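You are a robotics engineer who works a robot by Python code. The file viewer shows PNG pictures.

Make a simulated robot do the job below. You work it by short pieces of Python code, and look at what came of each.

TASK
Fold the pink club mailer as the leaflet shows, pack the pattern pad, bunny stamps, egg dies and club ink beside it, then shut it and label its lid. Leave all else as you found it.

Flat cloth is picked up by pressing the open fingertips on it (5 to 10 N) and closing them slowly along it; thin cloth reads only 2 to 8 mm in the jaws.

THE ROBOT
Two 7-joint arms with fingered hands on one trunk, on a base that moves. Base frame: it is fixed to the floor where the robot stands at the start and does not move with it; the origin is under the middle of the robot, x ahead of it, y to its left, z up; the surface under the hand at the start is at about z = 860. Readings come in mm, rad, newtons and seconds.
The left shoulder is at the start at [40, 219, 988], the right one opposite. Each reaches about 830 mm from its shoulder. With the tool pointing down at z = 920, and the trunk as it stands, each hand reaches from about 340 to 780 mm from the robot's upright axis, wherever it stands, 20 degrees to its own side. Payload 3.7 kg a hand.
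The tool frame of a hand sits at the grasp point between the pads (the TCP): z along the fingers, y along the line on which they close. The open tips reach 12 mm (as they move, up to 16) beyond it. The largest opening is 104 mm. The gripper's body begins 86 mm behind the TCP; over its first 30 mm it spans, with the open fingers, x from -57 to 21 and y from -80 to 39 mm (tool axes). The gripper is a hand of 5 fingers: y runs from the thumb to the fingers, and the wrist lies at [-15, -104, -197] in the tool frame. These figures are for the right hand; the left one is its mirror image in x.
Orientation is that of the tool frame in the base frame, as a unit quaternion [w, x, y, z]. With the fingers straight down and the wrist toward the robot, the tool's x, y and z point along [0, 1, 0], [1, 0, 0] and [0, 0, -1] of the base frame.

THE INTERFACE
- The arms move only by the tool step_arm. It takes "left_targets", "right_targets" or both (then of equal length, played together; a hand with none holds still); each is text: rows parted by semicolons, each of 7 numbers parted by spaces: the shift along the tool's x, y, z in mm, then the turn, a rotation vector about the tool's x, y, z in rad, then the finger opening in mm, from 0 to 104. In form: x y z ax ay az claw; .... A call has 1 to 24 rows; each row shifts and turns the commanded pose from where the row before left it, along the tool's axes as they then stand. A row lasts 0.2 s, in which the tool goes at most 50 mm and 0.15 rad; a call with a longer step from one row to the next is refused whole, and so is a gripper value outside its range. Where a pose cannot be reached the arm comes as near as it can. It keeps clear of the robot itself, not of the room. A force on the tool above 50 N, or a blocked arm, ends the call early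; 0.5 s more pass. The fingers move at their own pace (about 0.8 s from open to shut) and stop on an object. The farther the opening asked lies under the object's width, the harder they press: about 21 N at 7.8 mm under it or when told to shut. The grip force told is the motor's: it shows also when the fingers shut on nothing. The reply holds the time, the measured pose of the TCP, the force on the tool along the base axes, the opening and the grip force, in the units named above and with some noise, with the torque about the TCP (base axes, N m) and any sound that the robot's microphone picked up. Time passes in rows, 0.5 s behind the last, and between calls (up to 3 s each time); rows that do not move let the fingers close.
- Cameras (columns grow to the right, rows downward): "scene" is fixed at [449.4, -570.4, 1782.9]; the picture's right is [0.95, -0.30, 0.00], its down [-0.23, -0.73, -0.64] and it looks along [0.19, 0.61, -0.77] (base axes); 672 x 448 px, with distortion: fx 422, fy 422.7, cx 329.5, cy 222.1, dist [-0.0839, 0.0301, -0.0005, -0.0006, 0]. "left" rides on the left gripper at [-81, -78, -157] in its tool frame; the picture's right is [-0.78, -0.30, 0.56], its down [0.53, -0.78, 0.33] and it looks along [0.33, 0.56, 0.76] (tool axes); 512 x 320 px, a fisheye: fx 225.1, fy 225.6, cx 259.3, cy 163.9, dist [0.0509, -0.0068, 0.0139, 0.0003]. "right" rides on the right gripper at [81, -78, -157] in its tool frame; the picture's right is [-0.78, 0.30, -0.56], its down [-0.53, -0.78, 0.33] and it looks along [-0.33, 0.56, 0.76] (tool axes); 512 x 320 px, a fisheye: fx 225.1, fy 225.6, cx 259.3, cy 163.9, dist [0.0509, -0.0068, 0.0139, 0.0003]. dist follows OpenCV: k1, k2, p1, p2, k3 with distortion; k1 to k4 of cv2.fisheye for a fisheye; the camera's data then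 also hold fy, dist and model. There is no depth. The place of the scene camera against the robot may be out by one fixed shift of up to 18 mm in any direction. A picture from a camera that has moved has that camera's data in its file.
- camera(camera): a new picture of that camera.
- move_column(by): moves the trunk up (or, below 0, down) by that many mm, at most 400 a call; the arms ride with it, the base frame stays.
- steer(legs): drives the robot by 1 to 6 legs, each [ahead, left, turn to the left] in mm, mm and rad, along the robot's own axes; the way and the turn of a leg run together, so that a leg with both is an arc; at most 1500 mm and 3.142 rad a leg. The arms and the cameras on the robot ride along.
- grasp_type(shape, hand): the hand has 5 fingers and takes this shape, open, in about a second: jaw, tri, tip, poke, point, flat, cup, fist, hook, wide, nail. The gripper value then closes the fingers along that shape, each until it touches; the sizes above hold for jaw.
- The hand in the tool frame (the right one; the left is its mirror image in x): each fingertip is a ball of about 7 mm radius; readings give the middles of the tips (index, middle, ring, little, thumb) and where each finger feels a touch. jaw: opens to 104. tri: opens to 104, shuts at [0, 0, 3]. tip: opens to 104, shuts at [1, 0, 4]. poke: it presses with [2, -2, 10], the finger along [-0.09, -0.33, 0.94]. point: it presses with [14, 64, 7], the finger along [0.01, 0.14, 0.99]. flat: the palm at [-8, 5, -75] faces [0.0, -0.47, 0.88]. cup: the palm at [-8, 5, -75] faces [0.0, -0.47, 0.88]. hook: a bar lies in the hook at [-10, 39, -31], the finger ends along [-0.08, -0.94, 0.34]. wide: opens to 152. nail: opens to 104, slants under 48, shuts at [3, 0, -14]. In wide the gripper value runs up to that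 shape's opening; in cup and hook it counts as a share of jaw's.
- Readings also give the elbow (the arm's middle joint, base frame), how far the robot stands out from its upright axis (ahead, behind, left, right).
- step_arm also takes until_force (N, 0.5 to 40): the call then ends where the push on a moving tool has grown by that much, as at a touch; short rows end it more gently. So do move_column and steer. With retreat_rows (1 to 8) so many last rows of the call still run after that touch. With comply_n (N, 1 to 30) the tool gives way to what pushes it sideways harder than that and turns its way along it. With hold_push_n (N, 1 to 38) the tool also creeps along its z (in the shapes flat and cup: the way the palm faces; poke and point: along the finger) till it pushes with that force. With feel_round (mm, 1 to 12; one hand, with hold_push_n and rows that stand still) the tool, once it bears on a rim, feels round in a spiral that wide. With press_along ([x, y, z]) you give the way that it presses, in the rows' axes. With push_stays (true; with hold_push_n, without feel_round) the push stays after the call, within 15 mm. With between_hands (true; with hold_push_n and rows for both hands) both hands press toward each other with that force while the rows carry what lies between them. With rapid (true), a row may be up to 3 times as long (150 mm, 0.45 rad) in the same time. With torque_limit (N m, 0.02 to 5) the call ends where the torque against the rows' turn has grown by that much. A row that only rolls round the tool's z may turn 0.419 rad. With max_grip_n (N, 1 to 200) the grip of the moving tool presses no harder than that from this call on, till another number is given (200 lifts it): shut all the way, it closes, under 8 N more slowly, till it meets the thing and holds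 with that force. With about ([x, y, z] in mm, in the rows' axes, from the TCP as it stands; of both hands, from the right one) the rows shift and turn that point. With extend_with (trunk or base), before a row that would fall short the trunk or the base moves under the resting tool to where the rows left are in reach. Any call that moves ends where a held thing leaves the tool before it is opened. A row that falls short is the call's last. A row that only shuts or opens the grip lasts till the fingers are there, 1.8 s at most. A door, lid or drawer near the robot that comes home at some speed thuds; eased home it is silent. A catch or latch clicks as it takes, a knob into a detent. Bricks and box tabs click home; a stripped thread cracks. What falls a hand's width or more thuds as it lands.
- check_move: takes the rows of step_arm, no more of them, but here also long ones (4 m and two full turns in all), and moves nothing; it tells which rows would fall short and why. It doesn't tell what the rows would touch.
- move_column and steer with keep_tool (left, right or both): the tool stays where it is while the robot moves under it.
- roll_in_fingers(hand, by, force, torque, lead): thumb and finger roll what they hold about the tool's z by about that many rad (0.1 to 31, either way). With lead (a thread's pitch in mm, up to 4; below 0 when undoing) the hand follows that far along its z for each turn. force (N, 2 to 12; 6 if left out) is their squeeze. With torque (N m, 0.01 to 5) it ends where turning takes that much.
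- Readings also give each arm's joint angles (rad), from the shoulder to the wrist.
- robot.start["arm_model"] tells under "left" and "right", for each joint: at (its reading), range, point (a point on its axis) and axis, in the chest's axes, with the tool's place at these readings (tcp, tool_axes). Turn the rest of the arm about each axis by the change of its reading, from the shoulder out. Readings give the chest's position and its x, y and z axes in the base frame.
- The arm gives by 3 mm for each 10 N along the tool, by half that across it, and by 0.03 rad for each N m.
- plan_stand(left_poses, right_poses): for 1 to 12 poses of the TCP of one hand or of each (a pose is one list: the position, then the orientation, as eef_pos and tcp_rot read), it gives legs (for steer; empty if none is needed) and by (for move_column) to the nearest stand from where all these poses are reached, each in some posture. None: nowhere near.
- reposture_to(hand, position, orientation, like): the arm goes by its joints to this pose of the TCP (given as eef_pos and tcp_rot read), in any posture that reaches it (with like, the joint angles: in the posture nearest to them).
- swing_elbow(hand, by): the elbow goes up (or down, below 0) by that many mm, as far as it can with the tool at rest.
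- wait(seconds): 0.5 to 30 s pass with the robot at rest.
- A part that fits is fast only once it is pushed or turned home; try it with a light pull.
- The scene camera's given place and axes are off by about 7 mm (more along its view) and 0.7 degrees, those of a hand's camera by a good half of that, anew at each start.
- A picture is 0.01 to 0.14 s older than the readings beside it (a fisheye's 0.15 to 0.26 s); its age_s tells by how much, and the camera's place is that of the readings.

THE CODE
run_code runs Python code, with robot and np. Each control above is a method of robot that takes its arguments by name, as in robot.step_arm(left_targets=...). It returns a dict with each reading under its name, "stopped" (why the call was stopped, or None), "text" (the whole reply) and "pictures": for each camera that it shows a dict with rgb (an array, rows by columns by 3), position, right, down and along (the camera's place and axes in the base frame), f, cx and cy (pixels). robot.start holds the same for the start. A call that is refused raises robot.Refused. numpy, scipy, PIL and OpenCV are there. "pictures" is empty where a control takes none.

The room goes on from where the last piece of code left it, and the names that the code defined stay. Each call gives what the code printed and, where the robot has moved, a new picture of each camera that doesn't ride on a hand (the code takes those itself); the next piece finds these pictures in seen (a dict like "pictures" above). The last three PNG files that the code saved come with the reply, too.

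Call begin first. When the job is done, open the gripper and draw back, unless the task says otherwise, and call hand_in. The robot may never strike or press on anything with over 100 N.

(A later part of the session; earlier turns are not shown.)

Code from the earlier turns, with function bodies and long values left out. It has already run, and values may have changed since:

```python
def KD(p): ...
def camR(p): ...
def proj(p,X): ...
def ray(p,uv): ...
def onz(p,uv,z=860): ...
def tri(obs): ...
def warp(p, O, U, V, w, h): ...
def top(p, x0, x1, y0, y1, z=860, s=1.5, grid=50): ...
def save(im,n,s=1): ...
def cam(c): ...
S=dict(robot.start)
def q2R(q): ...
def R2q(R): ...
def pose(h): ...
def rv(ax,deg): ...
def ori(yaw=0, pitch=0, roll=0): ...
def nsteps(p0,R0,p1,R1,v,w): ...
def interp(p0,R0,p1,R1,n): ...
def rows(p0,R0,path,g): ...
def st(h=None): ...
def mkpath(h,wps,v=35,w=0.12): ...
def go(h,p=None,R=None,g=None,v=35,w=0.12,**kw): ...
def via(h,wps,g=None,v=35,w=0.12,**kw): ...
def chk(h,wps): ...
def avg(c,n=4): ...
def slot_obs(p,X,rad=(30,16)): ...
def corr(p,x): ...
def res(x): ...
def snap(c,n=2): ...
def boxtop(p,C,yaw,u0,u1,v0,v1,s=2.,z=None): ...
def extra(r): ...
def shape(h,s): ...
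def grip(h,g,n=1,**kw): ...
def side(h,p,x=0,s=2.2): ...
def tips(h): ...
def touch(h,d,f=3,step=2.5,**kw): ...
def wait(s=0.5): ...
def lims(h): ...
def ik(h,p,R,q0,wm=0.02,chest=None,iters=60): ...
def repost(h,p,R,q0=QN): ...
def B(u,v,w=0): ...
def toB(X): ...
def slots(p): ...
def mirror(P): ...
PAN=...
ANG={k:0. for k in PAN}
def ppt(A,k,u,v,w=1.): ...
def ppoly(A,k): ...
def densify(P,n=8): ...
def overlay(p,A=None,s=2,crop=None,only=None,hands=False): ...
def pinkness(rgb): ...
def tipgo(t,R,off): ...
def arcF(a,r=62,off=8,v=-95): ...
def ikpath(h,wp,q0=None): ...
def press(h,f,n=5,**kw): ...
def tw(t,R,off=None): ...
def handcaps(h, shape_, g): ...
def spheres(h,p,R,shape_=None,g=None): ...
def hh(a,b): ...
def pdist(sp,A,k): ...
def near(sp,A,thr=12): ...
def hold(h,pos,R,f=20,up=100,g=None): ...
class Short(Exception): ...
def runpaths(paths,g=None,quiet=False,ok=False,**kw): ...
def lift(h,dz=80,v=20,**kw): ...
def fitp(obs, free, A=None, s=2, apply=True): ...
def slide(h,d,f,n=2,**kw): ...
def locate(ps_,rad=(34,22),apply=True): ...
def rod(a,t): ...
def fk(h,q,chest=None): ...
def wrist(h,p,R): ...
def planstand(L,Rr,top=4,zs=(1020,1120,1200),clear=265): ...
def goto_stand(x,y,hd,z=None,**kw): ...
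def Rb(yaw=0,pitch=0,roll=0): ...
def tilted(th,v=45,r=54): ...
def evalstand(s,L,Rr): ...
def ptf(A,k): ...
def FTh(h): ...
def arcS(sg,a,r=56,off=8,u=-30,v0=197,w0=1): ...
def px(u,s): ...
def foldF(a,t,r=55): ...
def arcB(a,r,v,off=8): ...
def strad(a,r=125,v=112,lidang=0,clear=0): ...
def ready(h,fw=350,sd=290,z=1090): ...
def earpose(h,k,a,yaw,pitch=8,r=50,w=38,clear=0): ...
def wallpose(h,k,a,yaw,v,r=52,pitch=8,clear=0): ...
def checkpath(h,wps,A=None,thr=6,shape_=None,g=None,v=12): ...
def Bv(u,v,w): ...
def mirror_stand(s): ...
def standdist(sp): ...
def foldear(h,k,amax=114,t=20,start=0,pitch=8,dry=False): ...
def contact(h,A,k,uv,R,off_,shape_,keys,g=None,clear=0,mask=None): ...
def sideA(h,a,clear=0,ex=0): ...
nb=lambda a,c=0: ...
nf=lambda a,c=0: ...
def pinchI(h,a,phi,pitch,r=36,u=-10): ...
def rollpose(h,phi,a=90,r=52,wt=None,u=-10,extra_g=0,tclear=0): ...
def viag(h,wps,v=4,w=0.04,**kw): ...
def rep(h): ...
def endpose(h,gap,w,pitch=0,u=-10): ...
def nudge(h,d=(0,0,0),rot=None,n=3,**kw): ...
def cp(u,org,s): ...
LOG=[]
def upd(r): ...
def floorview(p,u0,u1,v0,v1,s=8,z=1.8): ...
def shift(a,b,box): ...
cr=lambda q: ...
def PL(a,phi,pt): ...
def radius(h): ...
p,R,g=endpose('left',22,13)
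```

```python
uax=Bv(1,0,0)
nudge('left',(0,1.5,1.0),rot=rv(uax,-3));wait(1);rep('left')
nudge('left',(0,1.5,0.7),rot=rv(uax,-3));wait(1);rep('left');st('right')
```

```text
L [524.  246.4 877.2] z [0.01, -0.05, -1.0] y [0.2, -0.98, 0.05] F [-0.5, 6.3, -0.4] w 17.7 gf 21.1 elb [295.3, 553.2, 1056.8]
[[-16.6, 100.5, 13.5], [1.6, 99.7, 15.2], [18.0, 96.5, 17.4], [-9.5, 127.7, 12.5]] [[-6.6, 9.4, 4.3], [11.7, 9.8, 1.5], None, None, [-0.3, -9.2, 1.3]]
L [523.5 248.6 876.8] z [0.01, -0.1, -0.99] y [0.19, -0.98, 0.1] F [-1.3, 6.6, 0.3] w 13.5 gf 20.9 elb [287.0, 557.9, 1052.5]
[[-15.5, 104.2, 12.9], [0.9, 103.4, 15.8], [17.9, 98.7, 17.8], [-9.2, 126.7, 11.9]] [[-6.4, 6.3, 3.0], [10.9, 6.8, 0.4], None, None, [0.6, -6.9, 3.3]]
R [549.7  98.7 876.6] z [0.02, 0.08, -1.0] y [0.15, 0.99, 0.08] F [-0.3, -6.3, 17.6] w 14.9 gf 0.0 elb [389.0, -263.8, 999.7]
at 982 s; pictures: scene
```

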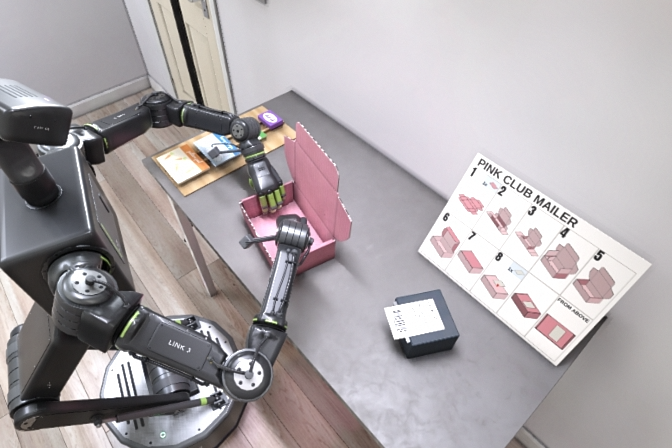

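```python
nudge('left',(0,1.5,1.0),rot=rv(uax,-2));wait(2);rep('left');st('right')
print(S['text'][:600])
```

```text
L [521.4 249.8 877.9] z [0.02, -0.13, -0.99] y [0.19, -0.97, 0.14] F [-0.2, 7.5, -0.2] w 9.2 gf 20.8 elb [280.5, 560.5, 1047.8]
[[-17.3, 108.3, 15.4], [-1.3, 108.2, 17.2], [16.1, 100.5, 19.4], [-10.1, 128.5, 11.5]] [[-5.7, 3.9, 1.8], [10.1, 3.7, 0.0], None, [43.0, 7.1, -14.1], [0.8, -6.0, 3.4]]
R [549.8  98.8 876.6] z [0.02, 0.08, -1.0] y [0.15, 0.99, 0.08] F [0.1, -6.0, 17.2] w 15.5 gf 0.1 elb [389.0, -263.8, 999.7]
t: 984.7
left_eef_pos: [521.4, 249.8, 877.9]
left_tcp_rot: [0.068, 0.993, 0.098, 0.004]
left_contact_force: [-0.2, 7.5, -0.2]
left_mean force: [-1.17, 7.12, 0.02]
left_moment: [0.03, 0.06, -0.02]
left_gripper_width: 9.2
left_grasp_force: 20.8
left_shape: jaw
left_fingertips: [[-6.0, 8.7, 2.2], [10.0, 9.0, 0.4], [27.4, 16.9, -0.9], [43.1, 10.9, -11.8], [1.1, -11.9, 3.3]]
left_touch: [[-5.7, 3.9, 1.8], [10.1, 3.7, 0.0], -, [43.0, 7.1, -14.1], [0.8, -6.0, 3.4]]
left_joint angles: [1.283, 0.682, -1.34, 1.628, 1.868, -1.019, -0.77]
left_elbow: [280.5, 560.5, 1047.8]
right_eef_pos: [549.8, 98.8, 876
at 985 s; pictures: scene
```

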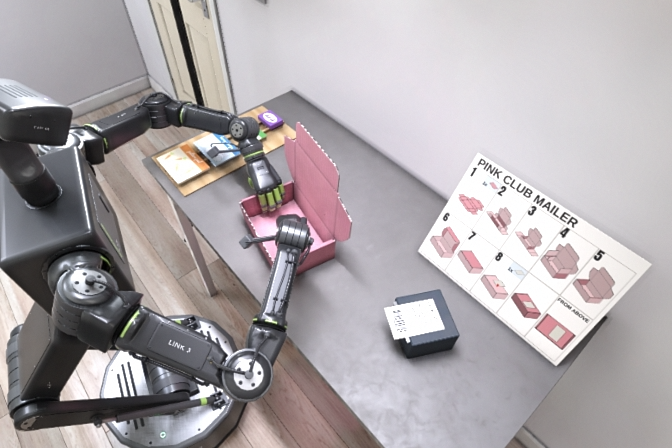

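```python
print(LOG[-8:])
nudge('left',(0,0.8,-0.5),rot=rv(uax,3));rep('left')
nudge('left',(0,0.8,-0.5),rot=rv(uax,3));rep('left')
nudge('left',(0,0.5,-1.5),rot=rv(uax,2));rep('left');st('right')
```

```text
[]
L [522.4 249.8 879. ] z [0.01, -0.08, -1.0] y [0.19, -0.98, 0.08] F [0.7, 6.9, -0.5] w 8.7 gf 20.8 elb [285.4, 560.3, 1055.7]
[[-16.3, 108.2, 16.1], [-0.4, 107.1, 17.4], [17.1, 100.1, 19.6], [-10.4, 126.4, 14.0]] [[-6.9, 4.2, 2.7], [10.6, 3.7, 0.8], None, [42.0, 4.6, -13.0], [0.6, -4.6, 3.3]]
L [522.5 250.  879. ] z [0.0, -0.04, -1.0] y [0.2, -0.98, 0.04] F [-0.9, 4.7, -0.3] w 6.7 gf 21.6 elb [291.7, 556.0, 1063.9]
[[-17.1, 108.3, 14.5], [0.7, 107.2, 15.7], [17.2, 100.2, 18.9], [-10.3, 126.8, 14.4]] [[-7.1, 4.0, 2.4], [10.8, 4.0, 1.7], None, [40.9, 5.6, -12.5], [-0.1, -4.9, 3.6]]
L [522.3 250.2 878.7] z [-0.0, -0.0, -1.0] y [0.19, -0.98, 0.0] F [-0.4, 2.7, 1.1] w 7.0 gf 21.0 elb [295.7, 551.6, 1066.4]
[[-17.3, 108.7, 13.8], [0.5, 107.5, 15.1], [17.0, 100.3, 18.1], [-10.4, 127.1, 14.5]] [[-7.1, 5.6, 4.4], [11.4, 5.2, 2.2], None, [42.0, 4.6, -13.1], [0.1, -4.9, 3.8]]
R [550.3 100.1 875.6] z [0.02, 0.08, -1.0] y [0.15, 0.99, 0.08] F [-0.1, -5.1, 17.6] w 15.6 gf 0.1 elb [386.8, -265.3, 1000.8]
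at 988 s; pictures: scene
```

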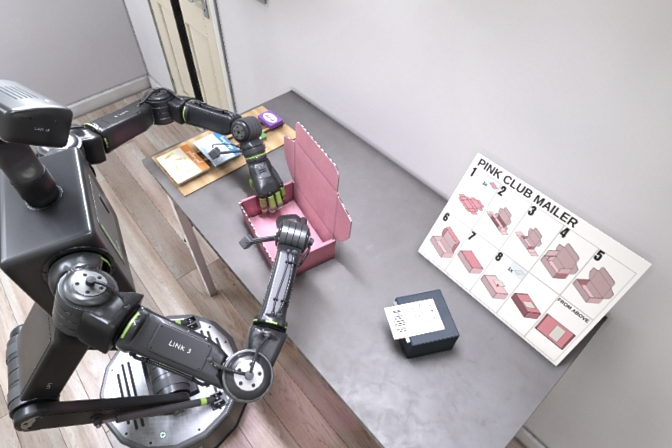

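```python
r=nudge('left',(0,0.5,-2.5));wait(1);rep('left')
r=nudge('left',(0,0.5,-1.5));wait(1);rep('left')
print(r['text'])
```

```text
L [520.6 249.6 877.2] z [0.0, -0.01, -1.0] y [0.19, -0.98, 0.01] F [-2.1, 3.8, 2.2] w 7.1 gf 20.8 elb [298.0, 551.3, 1067.1]
[[-19.0, 108.4, 12.4], [-1.3, 106.8, 13.8], [15.2, 100.1, 16.7], [-12.2, 126.8, 12.9]] [[-6.6, 4.4, 3.9], [10.7, 4.5, 1.1], None, [42.1, 4.3, -11.7], [0.1, -4.8, 2.8]]
L [520.5 249.7 877.2] z [0.0, -0.01, -1.0] y [0.19, -0.98, 0.01] F [-0.1, 1.9, 2.0] w 6.4 gf 20.5 elb [296.8, 554.2, 1062.6]
[[-19.1, 108.5, 12.3], [-0.8, 106.7, 13.7], [15.2, 100.2, 16.7], [-11.5, 127.6, 12.3]] [[-6.8, 4.7, 3.9], [10.5, 4.8, 0.8], None, [42.4, 4.3, -12.1], [0.3, -4.9, 2.3]]
t: 991.6
left_eef_pos: [520.4, 249.7, 877.3]
left_tcp_rot: [0.003, 0.995, 0.097, 0.001]
left_contact_force: [-1.2, 2.2, 2.7]
left_mean force: [-1.22, 1.89, 1.91]
left_moment: [0.02, 0.01, -0.06]
left_gripper_width: 6.4
left_grasp_force: 21.0
left_shape: jaw
left_fingertips: [[-6.9, 8.8, 3.4], [11.4, 10.5, 2.1], [27.4, 16.9, -0.9], [42.7, 9.1, -12.5], [-0.6, -8.1, 2.8]]
left_touch: [[-6.9, 5.4, 4.8], [11.1, 4.8, 1.0], -, [43.1, 4.1, -11.6], [0.0, -4.9, 2.2]]
left_joint angles: [1.375, 0.637, -1.424, 1.625, 1.805, -1.072, -0.675]
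left_elbow: [296.8, 554.2, 1062.6]
right_eef_pos: [550.0, 98.9, 876.5]
right_tcp_rot: [0.008, 0.075, 0.996, 0.042]
right_contact_force: [0.7, -5.6, 17.3]
right_mean force: [0.12, -4.49, 17.45]
right_still pressing with: 18
right_moment: [-0.35, 0.11, 0.02]
right_gripper_width: 13.0
right_grasp_force: 0.1
right_shape: jaw
right_fingertips: [[6.2, 13.5, 4.3], [-10.7, 13.9, 3.4], [-26.4, 13.8, 1.9], [-43.4, 17.0, -12.0], [0.2, -15.0, 3.0]]
right_touch: [-, -, -, -, [2.7, -18.1, 12.1]]
right_joint angles: [1.031, 0.766, -1.004, 1.808, 1.484, -1.127, -0.384]
right_elbow: [391.1, -261.6, 1000.4]
left joints allow a turn about the tool's z of: [2.443, -3.316]
trunk travel left (down, up): [-352.0, 119.0]
robot x, y, heading: [63.7, 116.0, 0.174]
stands out: [538.0, 373.0, 462.0, 505.0]
chest position: [68.8, 113.3, 1114.4]
chest axes: [[0.9847, 0.1743, -0.0002], [-0.1743, 0.9847, 0.0002], [0.0002, -0.0002, 1.0]]
at 993 s; pictures: scene
```

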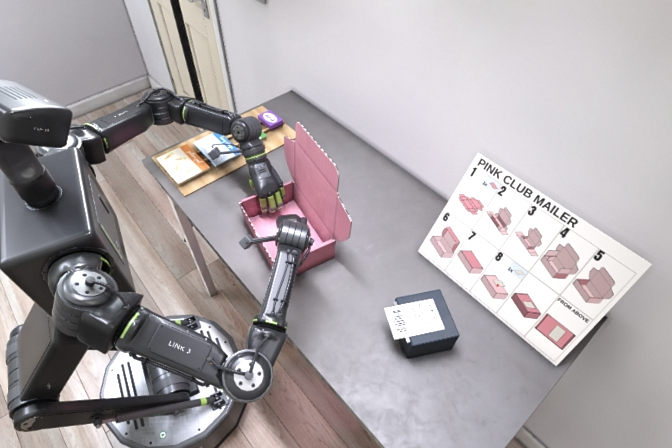

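```python
p=snap('right',4);save(p['rgb'],'r1',3)
print(toB(p['position']))
print(PAN)
```

```text
[-119.6  -90.   164.4]
{'base': (None, None, None, [(-77, -119.5), (-77, 119.5), (77, 119.5), (77, -119.5)]), 'F': ('base', (-77, 0), (-1, 0), [(-77, -117.5), (-150.5, -117.5), (-150.5, 117.5), (-77, 117.5)]), 'B': ('base', (77, 0), (1, 0), [(77, -117.5), (150.5, -117.5), (150.5, 117.5), (77, 117.5)]), 'FL': ('F', (0, 117.5), (0, 1), [(-80, 117.5), (-80, 188), (-83, 191), (-131, 191), (-143, 166), (-147.5, 117.5)]), 'FR': ('F', (0, -117.5), (0, -1), [(-80, -117.5), (-80, -188), (-83, -191), (-131, -191), (-143, -166), (-147.5, -117.5)]), 'BL': ('B', (0, 117.5), (0, 1), [(80, 117.5), (80, 188), (83, 191), (131, 191), (143, 166), (147.5, 117.5)]), 'BR': ('B', (0, -117.5), (0, -1), [(80, -117.5), (80, -188), (83, -191), (131, -191), (143, -166), (147.5, -117.5)]), 'lid': ('B', (150.5, 0), (1, 0), [(150.5, -109.5), (299.5, -109.5), (299.5, 109.5), (150.5, 109.5)]), 'tuck': ('lid', (299.5, 0), (1, 0), [(299.5, -105), (347, -105), (361, -99), (367, -85), (367, 85), (361, 99), (347, 105), (299.5, 105)]), 'WL': ('lid', (0, 109.5), (0, 1), [(152, 109.5), (154, 122), (168, 143), (190, 160), (215, 173), (271, 173), (293, 109.5)]), 'WR': ('lid', (0, -109.5), (0, -1), [(152, -109.5), (154, -122), (168, -143), (190, -160), (215, -173), (271, -173), (293, -109.5)]), 'OL': ('base', (0, 119.5), (0, 1), [(-78, 119.5), (-78, 194), (78, 194), (78, 119.5)]), 'OR': ('base', (0, -119.5), (0, -1), [(-78, -119.5), (-78, -194), (78, -194), (78, -119.5)]), 'SL': ('OL', (0, 194), (0, 1), [(-74.5, 194), (-74.5, 200), (74.5, 200), (74.5, 194)]), 'SR': ('OR', (0, -194), (0, -1), [(-74.5, -194), (-74.5, -200), (74.5, -200), (74.5, -194)]), 'IL': ('SL', (0, 200), (0, 1), [(-74.5, 200), (-72, 271.5), (72,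 271.5), (74.5, 200)]), 'IR': ('SR', (0, -200), (0, -1), [(-74.5, -200), (-72, -271.5), (72, -271.5), (74.5, -200)])}
at 993 s; pictures: r1.png
```

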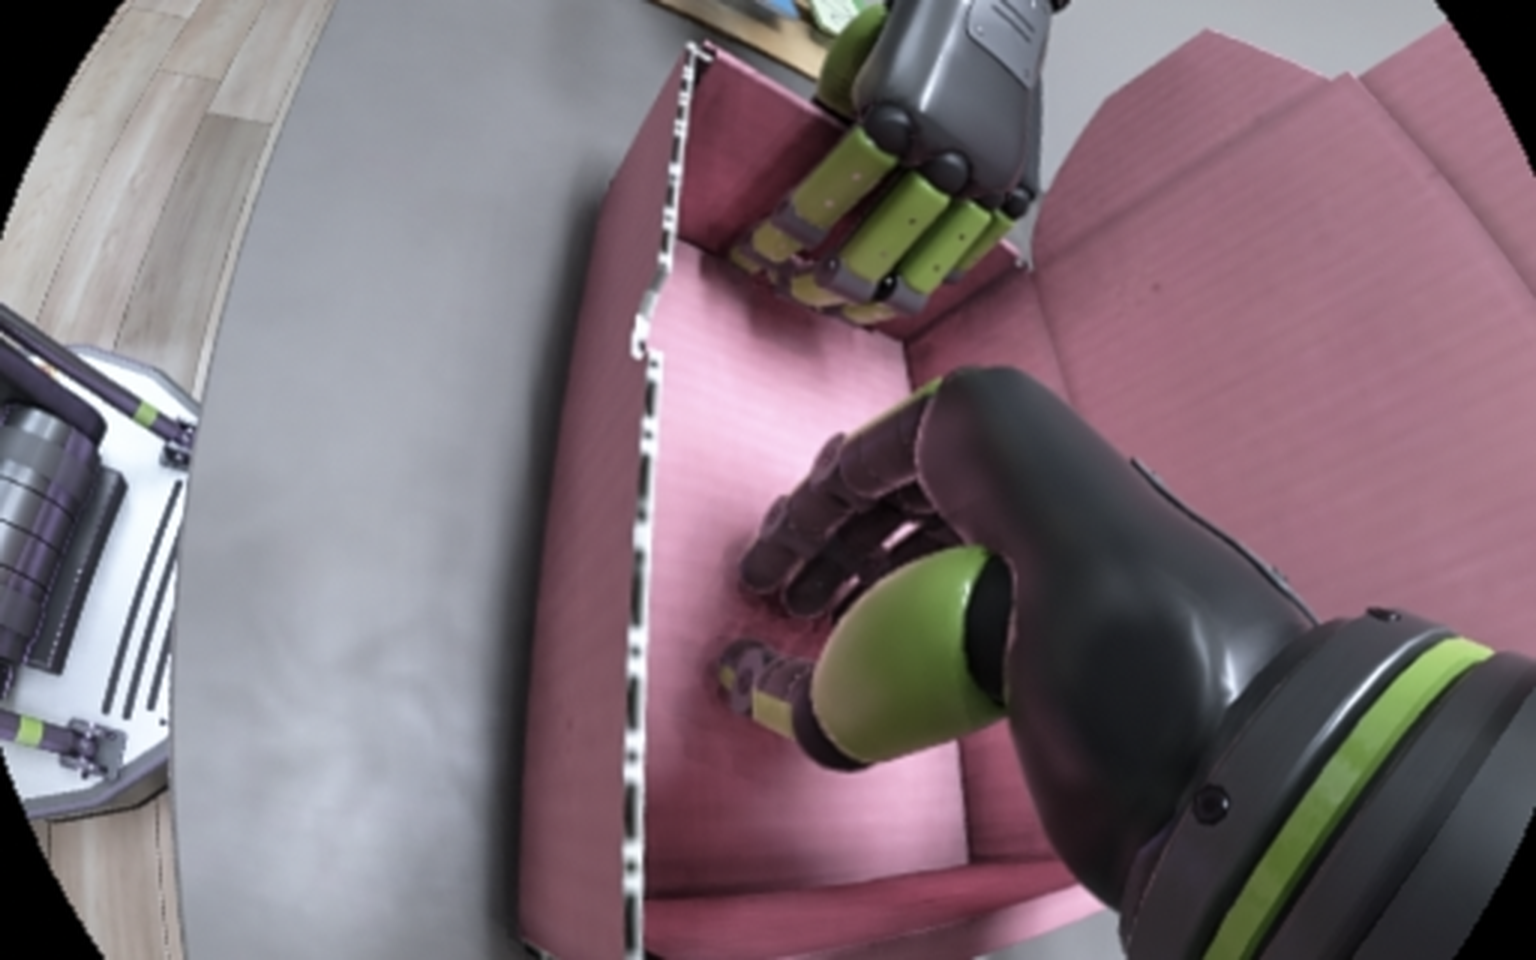

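```python
for i in range(3):
    r=nudge('left',(0,0.3,-1.5),rot=rv(uax,3));rep('left');print(S['left_moment'])
```

```text
L [520.6 249.6 877. ] z [-0.01, 0.04, -1.0] y [0.19, -0.98, -0.04] F [-1.9, 2.9, 3.5] w 6.5 gf 20.4 elb [303.5, 546.7, 1073.7]
[[-19.0, 108.6, 11.8], [-1.5, 107.1, 13.6], [15.2, 100.0, 15.7], [-11.4, 127.6, 12.6]] [[-6.5, 4.5, 4.1], [10.8, 4.2, 2.0], None, [42.2, 3.8, -11.4], [0.4, -5.2, 3.1]]
[0.0, 0.03, -0.04]
L [522.2 249.7 876.3] z [-0.02, 0.09, -1.0] y [0.19, -0.98, -0.09] F [-1.5, 1.3, 7.0] w 7.0 gf 20.8 elb [311.0, 539.7, 1078.2]
[[-17.5, 108.4, 11.6], [0.7, 108.4, 12.3], [16.8, 99.8, 14.0], [-9.8, 127.5, 12.5]] [[-6.8, 4.2, 3.9], [10.8, 4.3, 1.5], None, [42.6, 3.2, -12.2], [-0.4, -5.2, 2.1]]
[-0.08, -0.03, -0.02]
  SOUND: heard: click, click
  >> heard: click, click
L [522.4 249.4 875.8] z [-0.03, 0.14, -0.99] y [0.19, -0.97, -0.14] F [-1.8, 1.7, 8.0] w 7.3 gf 21.3 elb [312.2, 534.7, 1082.1]
[[-17.4, 108.2, 10.6], [0.8, 108.2, 11.4], [17.0, 99.6, 12.8], [-9.7, 127.3, 12.5]] [[-6.8, 4.7, 4.4], [10.2, 4.1, 2.4], None, [42.6, 2.3, -12.0], [-0.2, -5.5, 2.5]]
[-0.07, -0.03, 0.03]
at 996 s; pictures: scene
```

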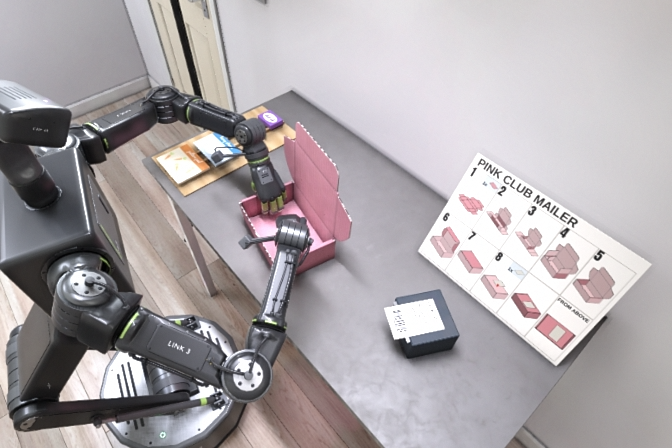

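```python
ANG['OL']=ANG['SL']=ANG['IL']=90
wait(2)
grip('left',20,2);rep('left')
grip('left',36,2);rep('left')
p,R=pose('left')
go('left',p+[0,0,6],Rb(-90,0),v=3,w=0.04,quiet=True);rep('left')
lift('left',110,v=12);st()
```

```text
SOUND: heard: click, click, click, click, click, click
  >> heard: click, click, click, click, click, click
L [521.8 248.3 877.7] z [-0.03, 0.15, -0.99] y [0.19, -0.97, -0.15] F [-1.1, 0.3, 1.2] w 20.0 gf 0.0 elb [316.4, 533.2, 1085.1]
[[-16.9, 100.5, 10.0], [0.0, 99.8, 9.8], [16.7, 97.3, 12.8], [-10.3, 134.0, 15.8]] [[-10.0, 16.7, 12.3], None, None, None, None]
L [523.3 249.1 878.2] z [-0.03, 0.14, -0.99] y [0.19, -0.97, -0.15] F [-1.2, 1.2, 4.8] w 37.7 gf 0.1 elb [315.7, 532.4, 1080.1]
[[-15.9, 89.6, 8.1], [1.5, 92.1, 10.1], [18.3, 92.0, 13.2], [-9.2, 143.1, 17.8]] [[-9.3, 29.6, 12.3], None, None, None, None]
L [523.1 250.7 877.5] z [-0.0, 0.0, -1.0] y [0.2, -0.98, -0.0] F [-0.1, 0.2, -0.2] w 36.3 gf 0.1 elb [295.3, 551.8, 1066.5]
[[-16.8, 93.2, 12.0], [1.7, 93.1, 12.9], [18.6, 93.5, 15.9], [-9.2, 144.5, 13.3]] None
L [522.3 251.3 985.1] z [-0.0, 0.0, -1.0] y [0.2, -0.98, -0.0] F [-0.4, 0.4, -0.4] w 37.1 gf 0.0 elb [304.6, 548.6, 1116.3]
R [550.8  98.  877. ] z [0.02, 0.08, -1.0] y [0.15, 0.98, 0.08] F [-0.9, -3.4, 18.9] w 12.9 gf 0.0 elb [389.6, -261.5, 1002.7]
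at 1006 s; pictures: scene
```

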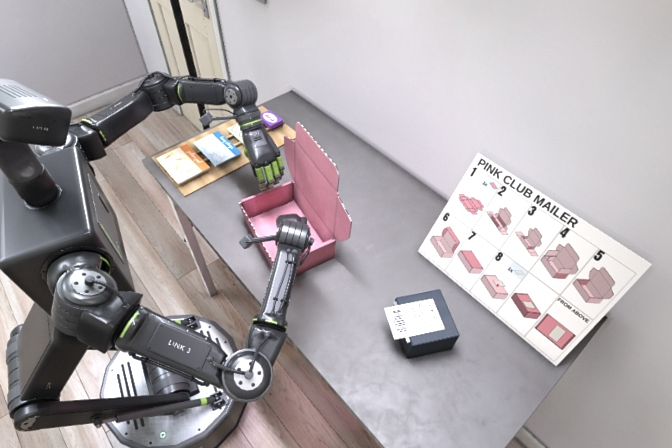

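```python
grip('left',20,2)
t=toB(tips('left'));p,R=pose('left');print(t.round(1),toB(p))
off=np.mean(t[:2],0)-toB(p)
tgt=np.array([-8,114.3,74+7+8])-off
go('left',B(*tgt),Rb(-90,0),v=10,quiet=True);rep('left')
touch('left',[0,0,-14],f=3,step=1.5);rep('left')
```

```text
[[-15.7 101.4 119.9]
 [  1.1 101.8 120.4]
 [ 18.  100.9 123.6]
 [ 32.8  98.9 135.1]
 [ -9.2 136.5 121.3]] [ -9.9 118.6 123.3]
L [519.4 263.5 956.3] z [-0.0, 0.0, -1.0] y [0.2, -0.98, -0.0] F [-0.1, -0.4, -0.9] w 19.2 gf 0.0 elb [296.6, 556.5, 1099.9]
[[-16.3, 113.8, 91.4], [0.5, 114.2, 91.9], [17.4, 113.3, 95.1], [-9.8, 148.9, 92.8]] None
  (touch: stopped in row 9 (left)
L [519.4 261.5 949. ] z [-0.0, 0.0, -1.0] y [0.2, -0.98, -0.0] F [0.3, 0.8, 2.4] w 18.6 gf 0.0 elb [294.8, 556.5, 1097.0]
L [519.4 261.5 949. ] z [-0.0, 0.0, -1.0] y [0.2, -0.98, -0.0] F [0.3, 0.8, 2.4] w 18.6 gf 0.0 elb [294.8, 556.5, 1097.0]
[[-16.7, 111.9, 84.2], [0.1, 112.6, 83.8], [17.0, 111.4, 87.8], [-10.2, 147.0, 85.4]] [None, [6.6, 14.0, 11.3], None, None, None]
at 1011 s; pictures: scene
```

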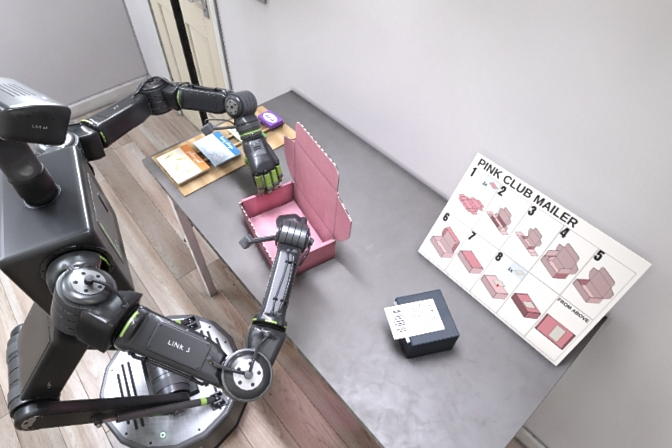

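```python
for f in (7,13,19):
    press('left',f,n=8);rep('left');print(toB(pose('left')[0]))
```

```text
L [519.8 261.9 948.9] z [0.0, -0.0, -1.0] y [0.2, -0.98, 0.0] F [0.7, 0.2, 7.7] w 18.7 gf 0.0 elb [294.8, 560.3, 1095.4]
L [519.8 261.9 948.9] z [0.0, -0.0, -1.0] y [0.2, -0.98, 0.0] F [0.7, 0.2, 7.7] w 18.7 gf 0.0 elb [294.8, 560.3, 1095.4]
[[-16.2, 112.2, 84.1], [0.6, 112.3, 83.0], [17.5, 111.7, 87.9], [-9.7, 147.3, 85.3]] [None, [6.6, 15.5, 11.1], None, None, None]
[-10.4 129.4  87.4]
L [520.1 260.8 948.8] z [0.01, -0.01, -1.0] y [0.2, -0.98, 0.01] F [-0.3, 1.1, 12.8] w 19.1 gf 0.0 elb [293.1, 559.7, 1095.2]
L [520.1 260.8 948.8] z [0.01, -0.01, -1.0] y [0.2, -0.98, 0.01] F [-0.3, 1.1, 12.8] w 19.1 gf 0.0 elb [293.1, 559.7, 1095.2]
[[-16.1, 111.0, 84.2], [1.4, 112.2, 83.4], [17.6, 110.6, 88.1], [-9.6, 146.1, 85.0]] [None, [6.9, 13.7, 10.6], None, None, None]
[-10.3 128.2  87.3]
L [520.7 260.1 945.2] z [0.02, -0.01, -1.0] y [0.2, -0.98, 0.02] F [-1.3, 2.2, 17.8] w 18.7 gf 0.0 elb [293.7, 557.0, 1095.4]
L [520.7 260.1 945.2] z [0.02, -0.01, -1.0] y [0.2, -0.98, 0.02] F [-1.3, 2.2, 17.8] w 18.7 gf 0.0 elb [293.7, 557.0, 1095.4]
[[-15.6, 110.2, 80.6], [0.7, 111.1, 81.5], [18.1, 109.9, 84.7], [-9.2, 145.3, 81.3]] [None, [7.8, 13.8, 11.8], None, None, None]
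[ -9.9 127.4  83.7]
at 1017 s; pictures: scene
```

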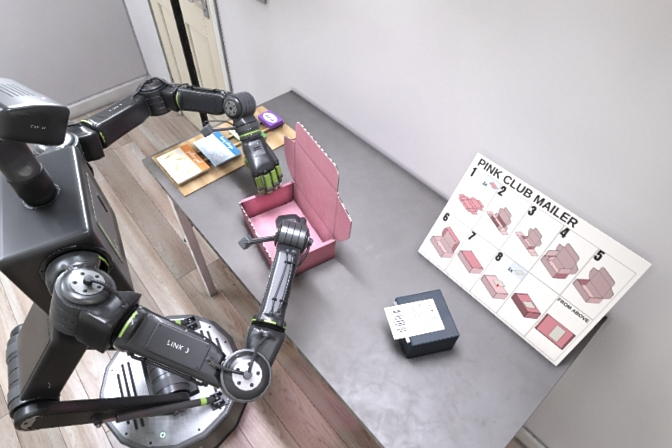

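```python
press('left',18,n=15);rep('left')
p=snap('right',5);save(p['rgb'][0:160,170:400],'r1',6)
im=floorview(p,-80,80,85,125,s=7);save(im,'r2')
```

```text
L [519.9 260.9 947.6] z [0.01, -0.01, -1.0] y [0.2, -0.98, 0.02] F [-2.6, 3.1, 15.5] w 19.5 gf 0.0 elb [293.7, 557.0, 1095.4]
L [519.9 260.9 947.6] z [0.01, -0.01, -1.0] y [0.2, -0.98, 0.02] F [-2.6, 3.1, 15.5] w 19.5 gf 0.0 elb [293.7, 557.0, 1095.4]
[[-16.2, 111.1, 83.0], [0.7, 111.4, 82.1], [17.5, 110.8, 87.1], [-9.9, 146.2, 83.7]] [None, [7.1, 15.7, 10.6], None, None, None]
at 1021 s; pictures: scene, r1.png, r2.png
```

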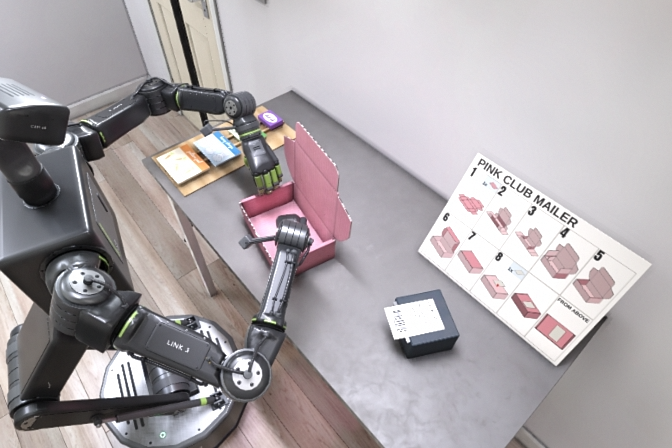

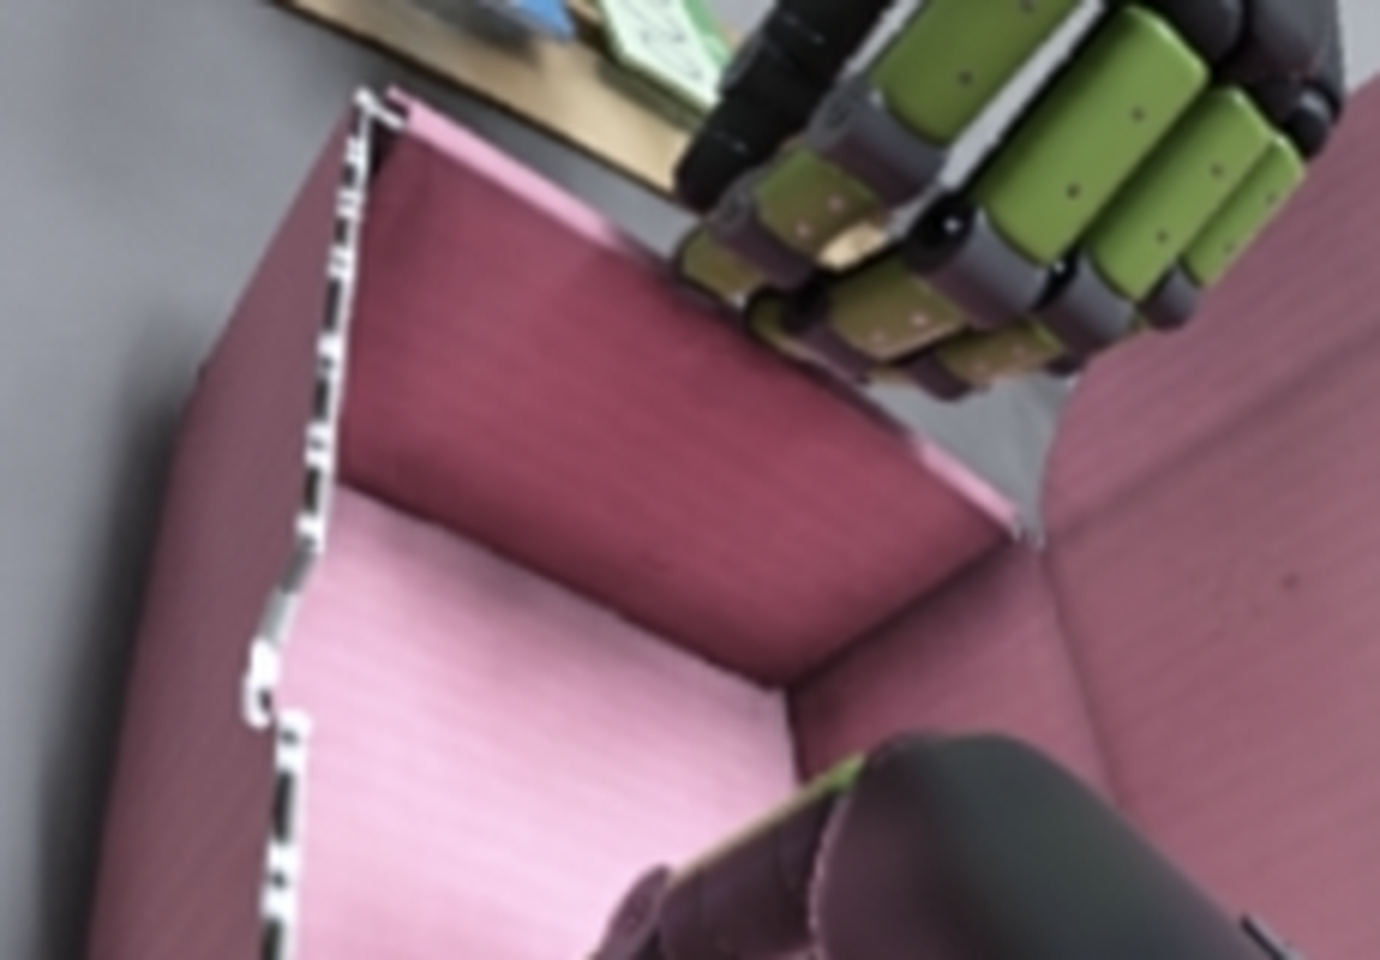

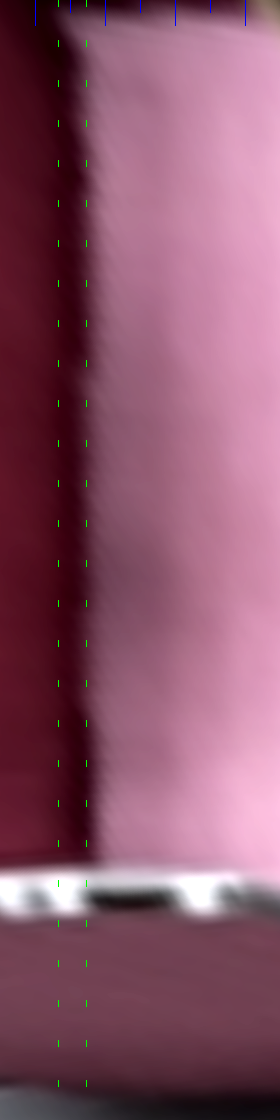

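```python
def meantips(h,n=4):
    T=[];F=[]
    for i in range(n):
        wait(0.5);T.append(toB(tips(h)));F.append(S[h+'_mean force'])
    return np.mean(T,0),np.mean(F,0)
press('left',22,n=20);rep('left')
lift('left',10,v=2);rep('left')
touch('left',[0,0,-14],f=2.5,step=1.0);T,F=meantips('left');print(T[:2].round(1),F.round(1),S.get('left_touch'))
press('left',12,n=10);T,F=meantips('left');print(T[:2].round(1),F.round(1),S.get('left_touch'))
lift('left',50,v=5);rep('left')
```

```text
L [519.7 260.8 947.2] z [0.02, -0.02, -1.0] y [0.2, -0.98, 0.02] F [-1.9, 3.3, 22.4] w 19.5 gf 0.1 elb [294.4, 561.0, 1094.4]
L [519.7 260.8 947.2] z [0.02, -0.02, -1.0] y [0.2, -0.98, 0.02] F [-1.9, 3.3, 22.4] w 19.5 gf 0.1 elb [294.4, 561.0, 1094.4]
[[-16.4, 111.0, 82.7], [0.3, 111.0, 83.1], [17.2, 110.7, 86.8], [-10.0, 146.2, 83.3]] [None, [7.1, 15.4, 11.1], None, None, None]
L [519.4 260.8 943.6] z [0.0, -0.0, -1.0] y [0.2, -0.98, 0.0] F [-0.3, -2.6, 0.9] w 20.1 gf 0.0 elb [294.6, 558.4, 1094.3]
[[-16.8, 111.2, 78.8], [-0.2, 110.7, 78.0], [17.1, 111.8, 82.5], [-10.3, 146.3, 80.0]] [[-6.5, 14.0, 8.0], [14.0, 15.4, 9.7], None, None, None]
  (touch: stopped in row 4 (left)
L [519.2 259.1 944.1] z [0.0, -0.0, -1.0] y [0.2, -0.98, 0.0] F [2.3, -2.7, 2.2] w 17.7 gf 0.0 elb [294.6, 558.4, 1094.3]
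[[-17.7 112.5  79.3]
 [ -0.4 111.6  78.9]] [ 1.1 -2.9  2.6] [None, [14.2, 15.1, 11.0], None, None, None]
L [519.4 261.2 943.3] z [0.01, -0.01, -1.0] y [0.2, -0.98, 0.01] F [1.4, -3.1, 11.4] w 19.4 gf 0.0 elb [295.6, 560.0, 1094.2]
[[-17.2 111.2  77.1]
 [ -0.4 111.7  77.7]] [ 1.2 -2.9 12.2] [[-5.6, 13.3, 7.1], [10.9, 14.6, 9.2], None, None, None]
L [519.  262.7 984.1] z [-0.0, -0.0, -1.0] y [0.2, -0.98, -0.0] F [0.2, -0.4, 0.1] w 18.8 gf 0.1 elb [299.1, 556.5, 1109.4]
[[-16.5, 113.8, 119.4], [-0.7, 113.5, 118.9], [17.0, 113.7, 122.9], [-10.3, 148.2, 120.5]] None
at 1037 s; pictures: scene
```

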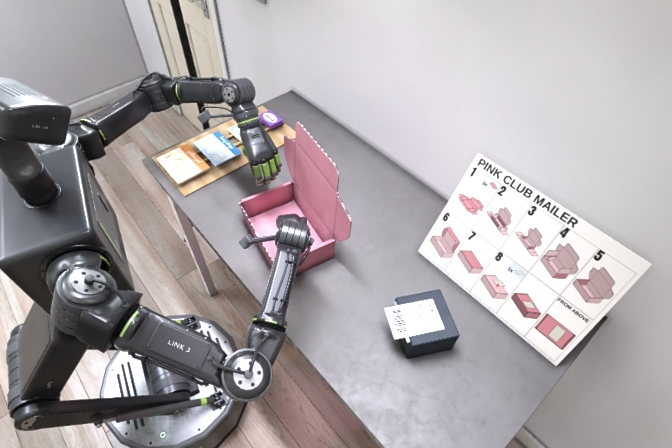

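```python
p2=snap('right',5);save(np.vstack([p['rgb'][0:130,200:370],p2['rgb'][0:130,200:370]]),'r1',5)
im=floorview(p2,-80,80,85,125,s=7);save(np.hstack([floorview(p,-80,80,85,125,s=7),im]),'r2')
q=snap('left',4);save(q['rgb'],'l1',3)
```

```text
at 1037 s; pictures: r1.png, r2.png, l1.png
```

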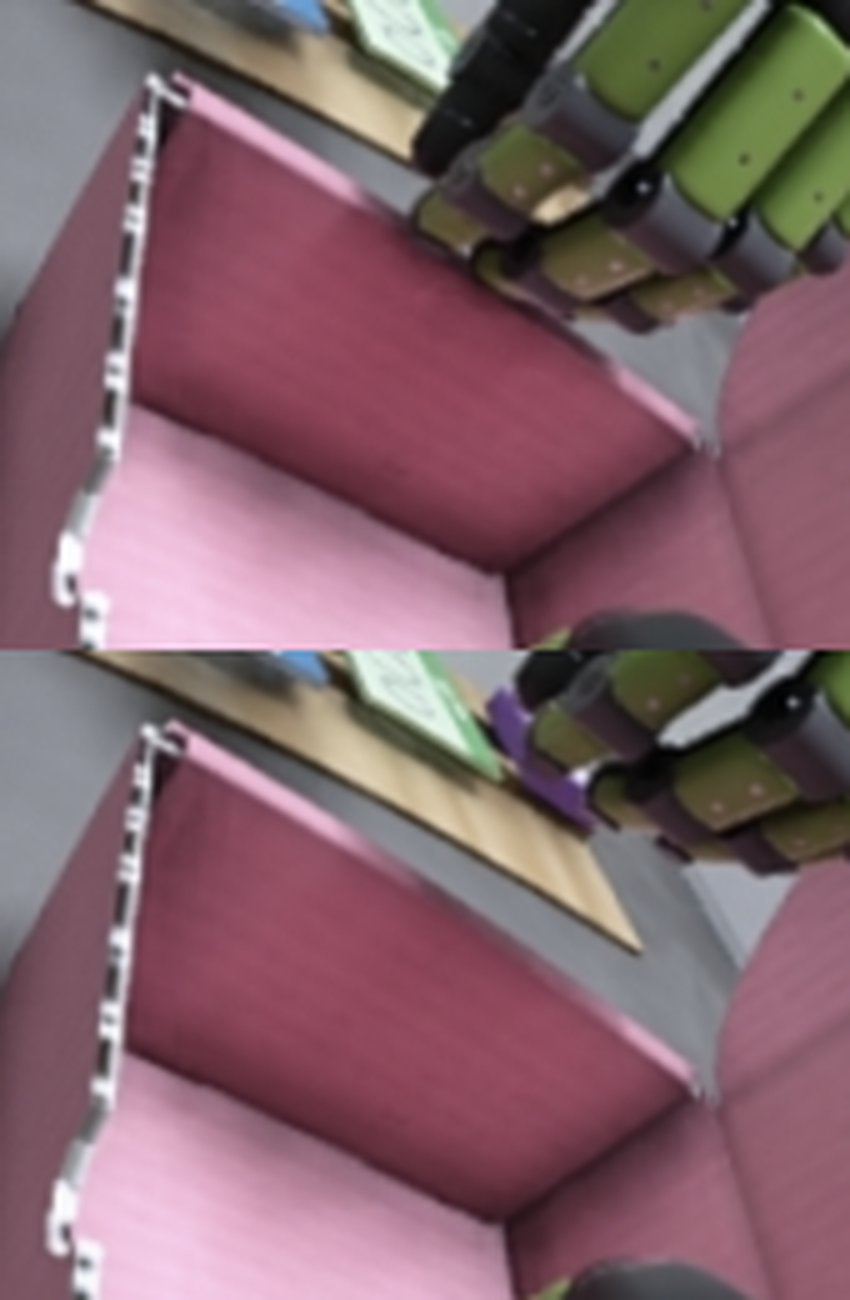

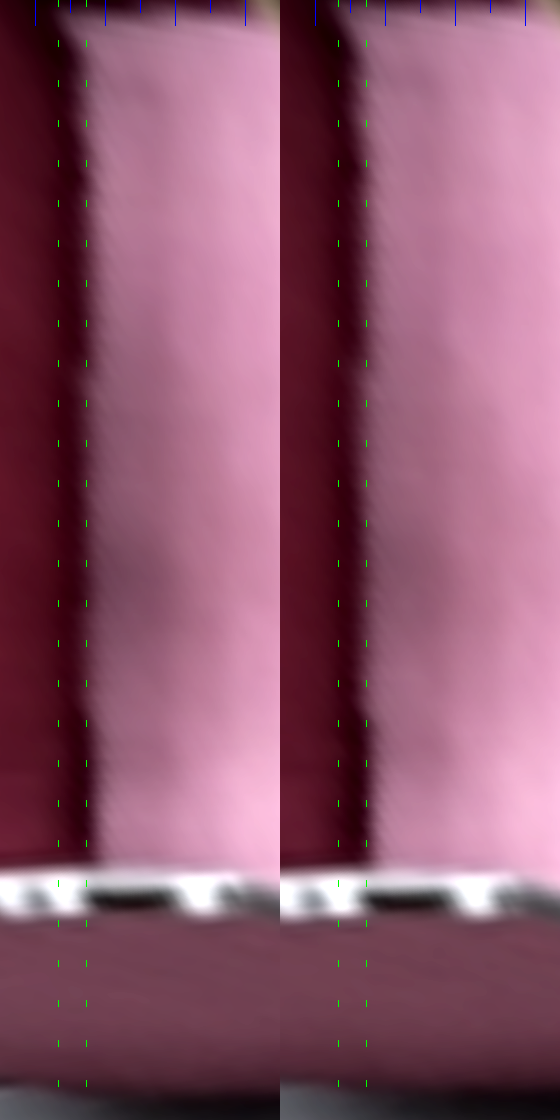

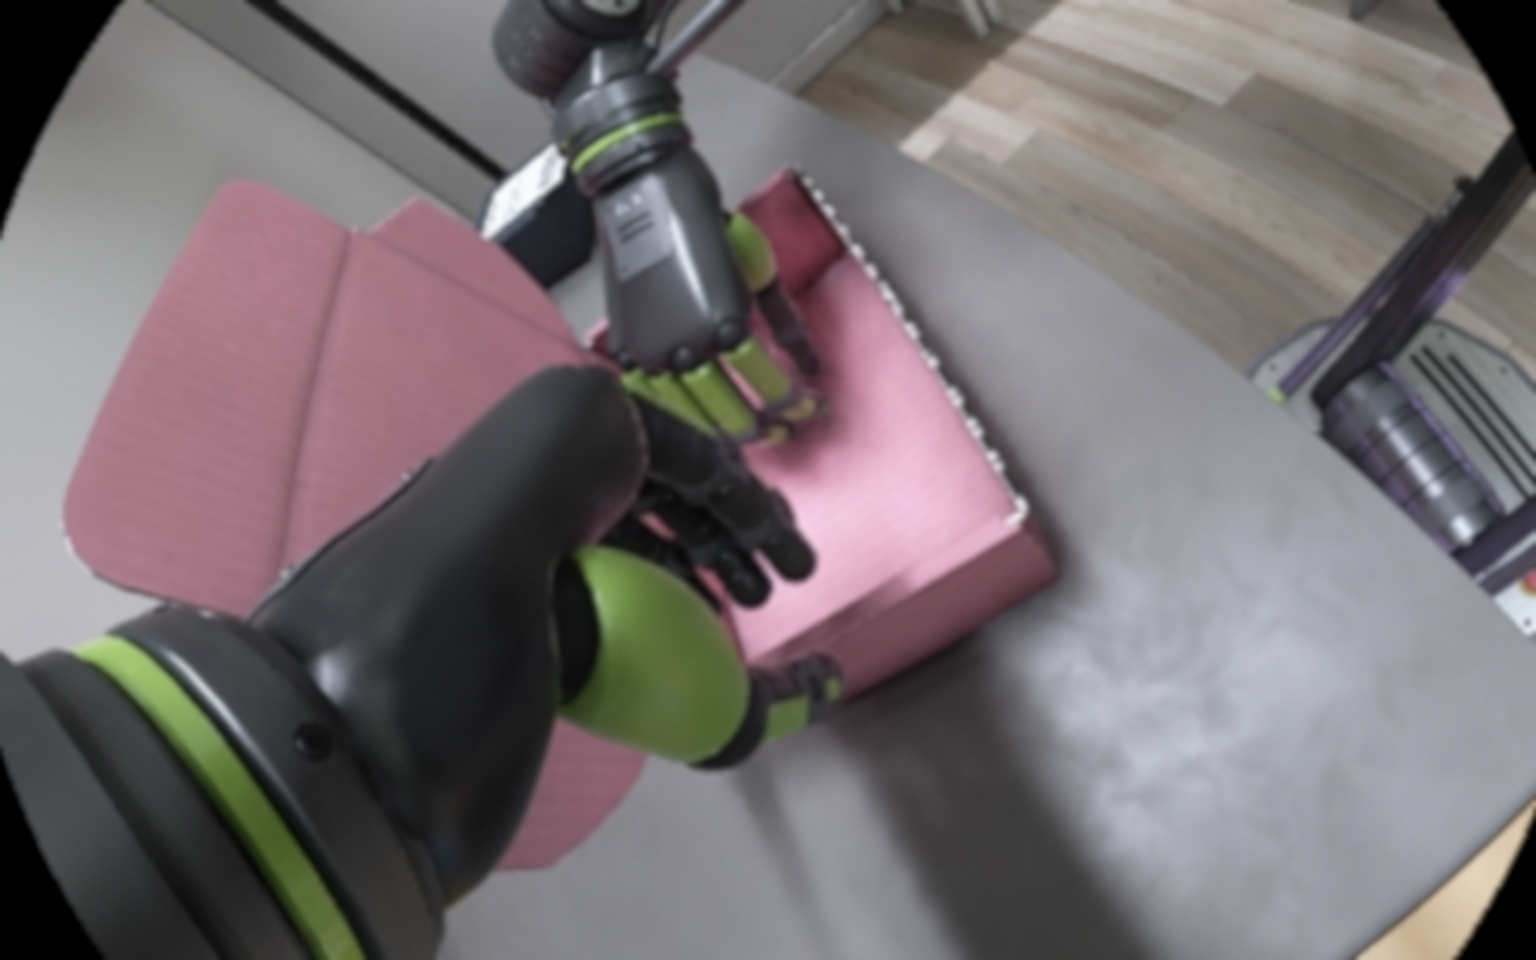

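```python
lift('right',8,v=2);lift('right',110,v=15)
grip('right',20,2)
go('right',B(-8,-131.5,120),Rb(90,0),v=20,quiet=True);rep('right')
t=toB(tips('right'));p,R=pose('right');off=np.mean(t[:2],0)-toB(p)
tgt=np.array([-8,-114.5,74+7+8])-off
go('right',B(*tgt),Rb(90,0),v=8,quiet=True);rep('right')
touch('right',[0,0,-14],f=2.5,step=1.0);T,F=meantips('right');print(T[:2].round(1),F.round(1),S.get('right_touch'),S['right_fingertips'])
```

```text
R [575.4   4.2 983.5] z [0.0, -0.0, -1.0] y [-0.2, 0.98, -0.0] F [1.2, -0.5, 0.3] w 19.8 gf 0.1 elb [404.6, -268.9, 1061.4]
[[-12.9, -117.1, 118.3], [3.4, -116.8, 118.5], [19.9, -117.3, 120.9], [-7.2, -152.3, 119.9]] None
R [570.    5.6 954.3] z [-0.0, 0.0, -1.0] y [-0.2, 0.98, 0.0] F [0.2, 0.3, -0.7] w 19.8 gf 0.0 elb [396.1, -273.2, 1046.9]
[[-17.9, -114.6, 89.2], [-1.6, -114.4, 89.3], [14.9, -114.9, 91.7], [-12.3, -149.9, 90.6]] None
  SOUND: heard: click, click
  (touch: stopped in row 9 (righ)
R [568.9   6.9 948.2] z [0.0, 0.0, -1.0] y [-0.2, 0.98, 0.0] F [-0.1, 0.5, 1.5] w 20.0 gf 0.0 elb [395.6, -278.7, 1045.8]
[[ -18.4 -113.7   83.4]
 [  -1.9 -113.9   82.8]] [-0.3 -0.2  1.5] [None, [-6.6, 15.0, 11.3], None, None, None] [[5.6, 17.2, 3.6], [-11.2, 17.1, 4.5], [-27.2, 16.8, 1.1], [-43.3, 20.2, -12.0], [0.1, -18.1, 2.2]]
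at 1049 s; pictures: scene
```

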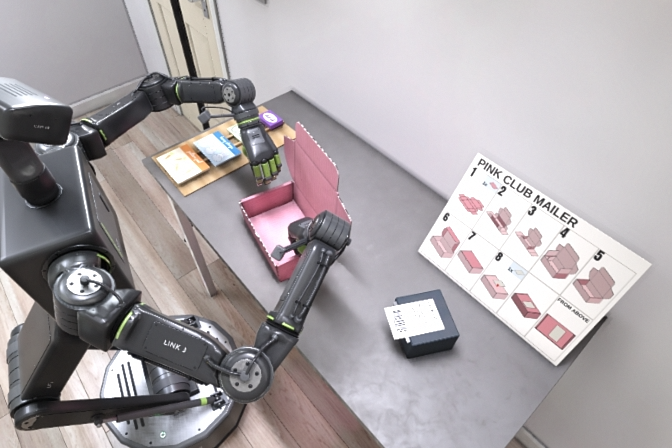

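```python
press('right',7,n=8);rep('right')
press('right',12,n=8,push_stays=True);rep('right')
wait(15);T,F=meantips('right');print(T[:2].round(1),F.round(1),S.get('right_touch'))
lift('right',16,v=2);rep('right');wait(6)
print('retouch')
touch('right',[0,0,-16],f=2.5,step=1.0);T,F=meantips('right');print(T[:2].round(1),F.round(1),S.get('right_touch'))
press('right',7,n=8);rep('right')
```

```text
R [569.9   8.2 948.9] z [0.0, 0.01, -1.0] y [-0.2, 0.98, 0.01] F [0.7, -0.3, 8.1] w 20.4 gf 0.0 elb [394.4, -274.7, 1045.6]
R [569.9   8.2 948.9] z [0.0, 0.01, -1.0] y [-0.2, 0.98, 0.01] F [0.7, -0.3, 8.1] w 20.4 gf 0.0 elb [394.4, -274.7, 1045.6]
[[-17.3, -112.0, 83.9], [0.1, -112.7, 82.6], [15.5, -112.5, 86.6], [-12.0, -147.3, 85.1]] [None, [-7.2, 14.2, 12.1], None, None, None]
R [570.3   9.2 947.1] z [0.01, 0.01, -1.0] y [-0.19, 0.98, 0.01] F [0.5, -0.9, 12.2] w 20.8 gf 0.0 elb [395.1, -276.1, 1046.8]
R [570.3   9.2 947.1] z [0.01, 0.01, -1.0] y [-0.19, 0.98, 0.01] F [0.5, -0.9, 12.2] w 20.8 gf 0.0 elb [395.1, -276.1, 1046.8]
[[-16.7, -111.0, 82.1], [0.4, -111.1, 82.8], [16.1, -111.7, 84.9], [-11.4, -146.4, 83.2]] [None, [-7.2, 14.1, 11.4], None, None, None]
[[ -18.  -113.2   82.9]
 [  -0.8 -114.1   82.3]] [ 0.1 -1.3 11.9] [None, [-7.2, 15.0, 10.8], None, None, None]
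R [568.9   7.7 958.4] z [0.0, 0.01, -1.0] y [-0.2, 0.98, 0.01] F [0.2, -0.5, 0.6] w 20.8 gf 0.0 elb [397.3, -276.2, 1050.2]
[[-18.4, -112.3, 93.4], [-1.2, -113.1, 92.7], [14.4, -112.8, 96.0], [-13.1, -147.6, 94.6]] None
retouch
  (touch: stopped in row 12 (rig)
R [569.3   6.5 949.4] z [0.0, 0.0, -1.0] y [-0.19, 0.98, 0.0] F [-0.3, -1.1, 2.3] w 19.7 gf 0.1 elb [394.5, -275.1, 1046.3]
[[ -18.8 -114.    84.5]
 [  -0.9 -114.5   83.6]] [ 0.3 -0.5  2.2] [[9.8, 17.9, 12.1], None, None, None, None]
R [569.7   6.6 948.9] z [-0.01, 0.0, -1.0] y [-0.2, 0.98, 0.0] F [0.1, -0.4, 5.1] w 20.7 gf 0.1 elb [395.6, -271.7, 1043.3]
R [569.7   6.6 948.9] z [-0.01, 0.0, -1.0] y [-0.2, 0.98, 0.0] F [0.1, -0.4, 5.1] w 20.7 gf 0.1 elb [395.6, -271.7, 1043.3]
[[-18.2, -113.3, 84.1], [-0.7, -114.4, 83.1], [14.9, -114.1, 86.2], [-12.5, -148.8, 85.1]] [[9.6, 17.2, 12.0], None, None, None, None]
at 1084 s; pictures: scene
```

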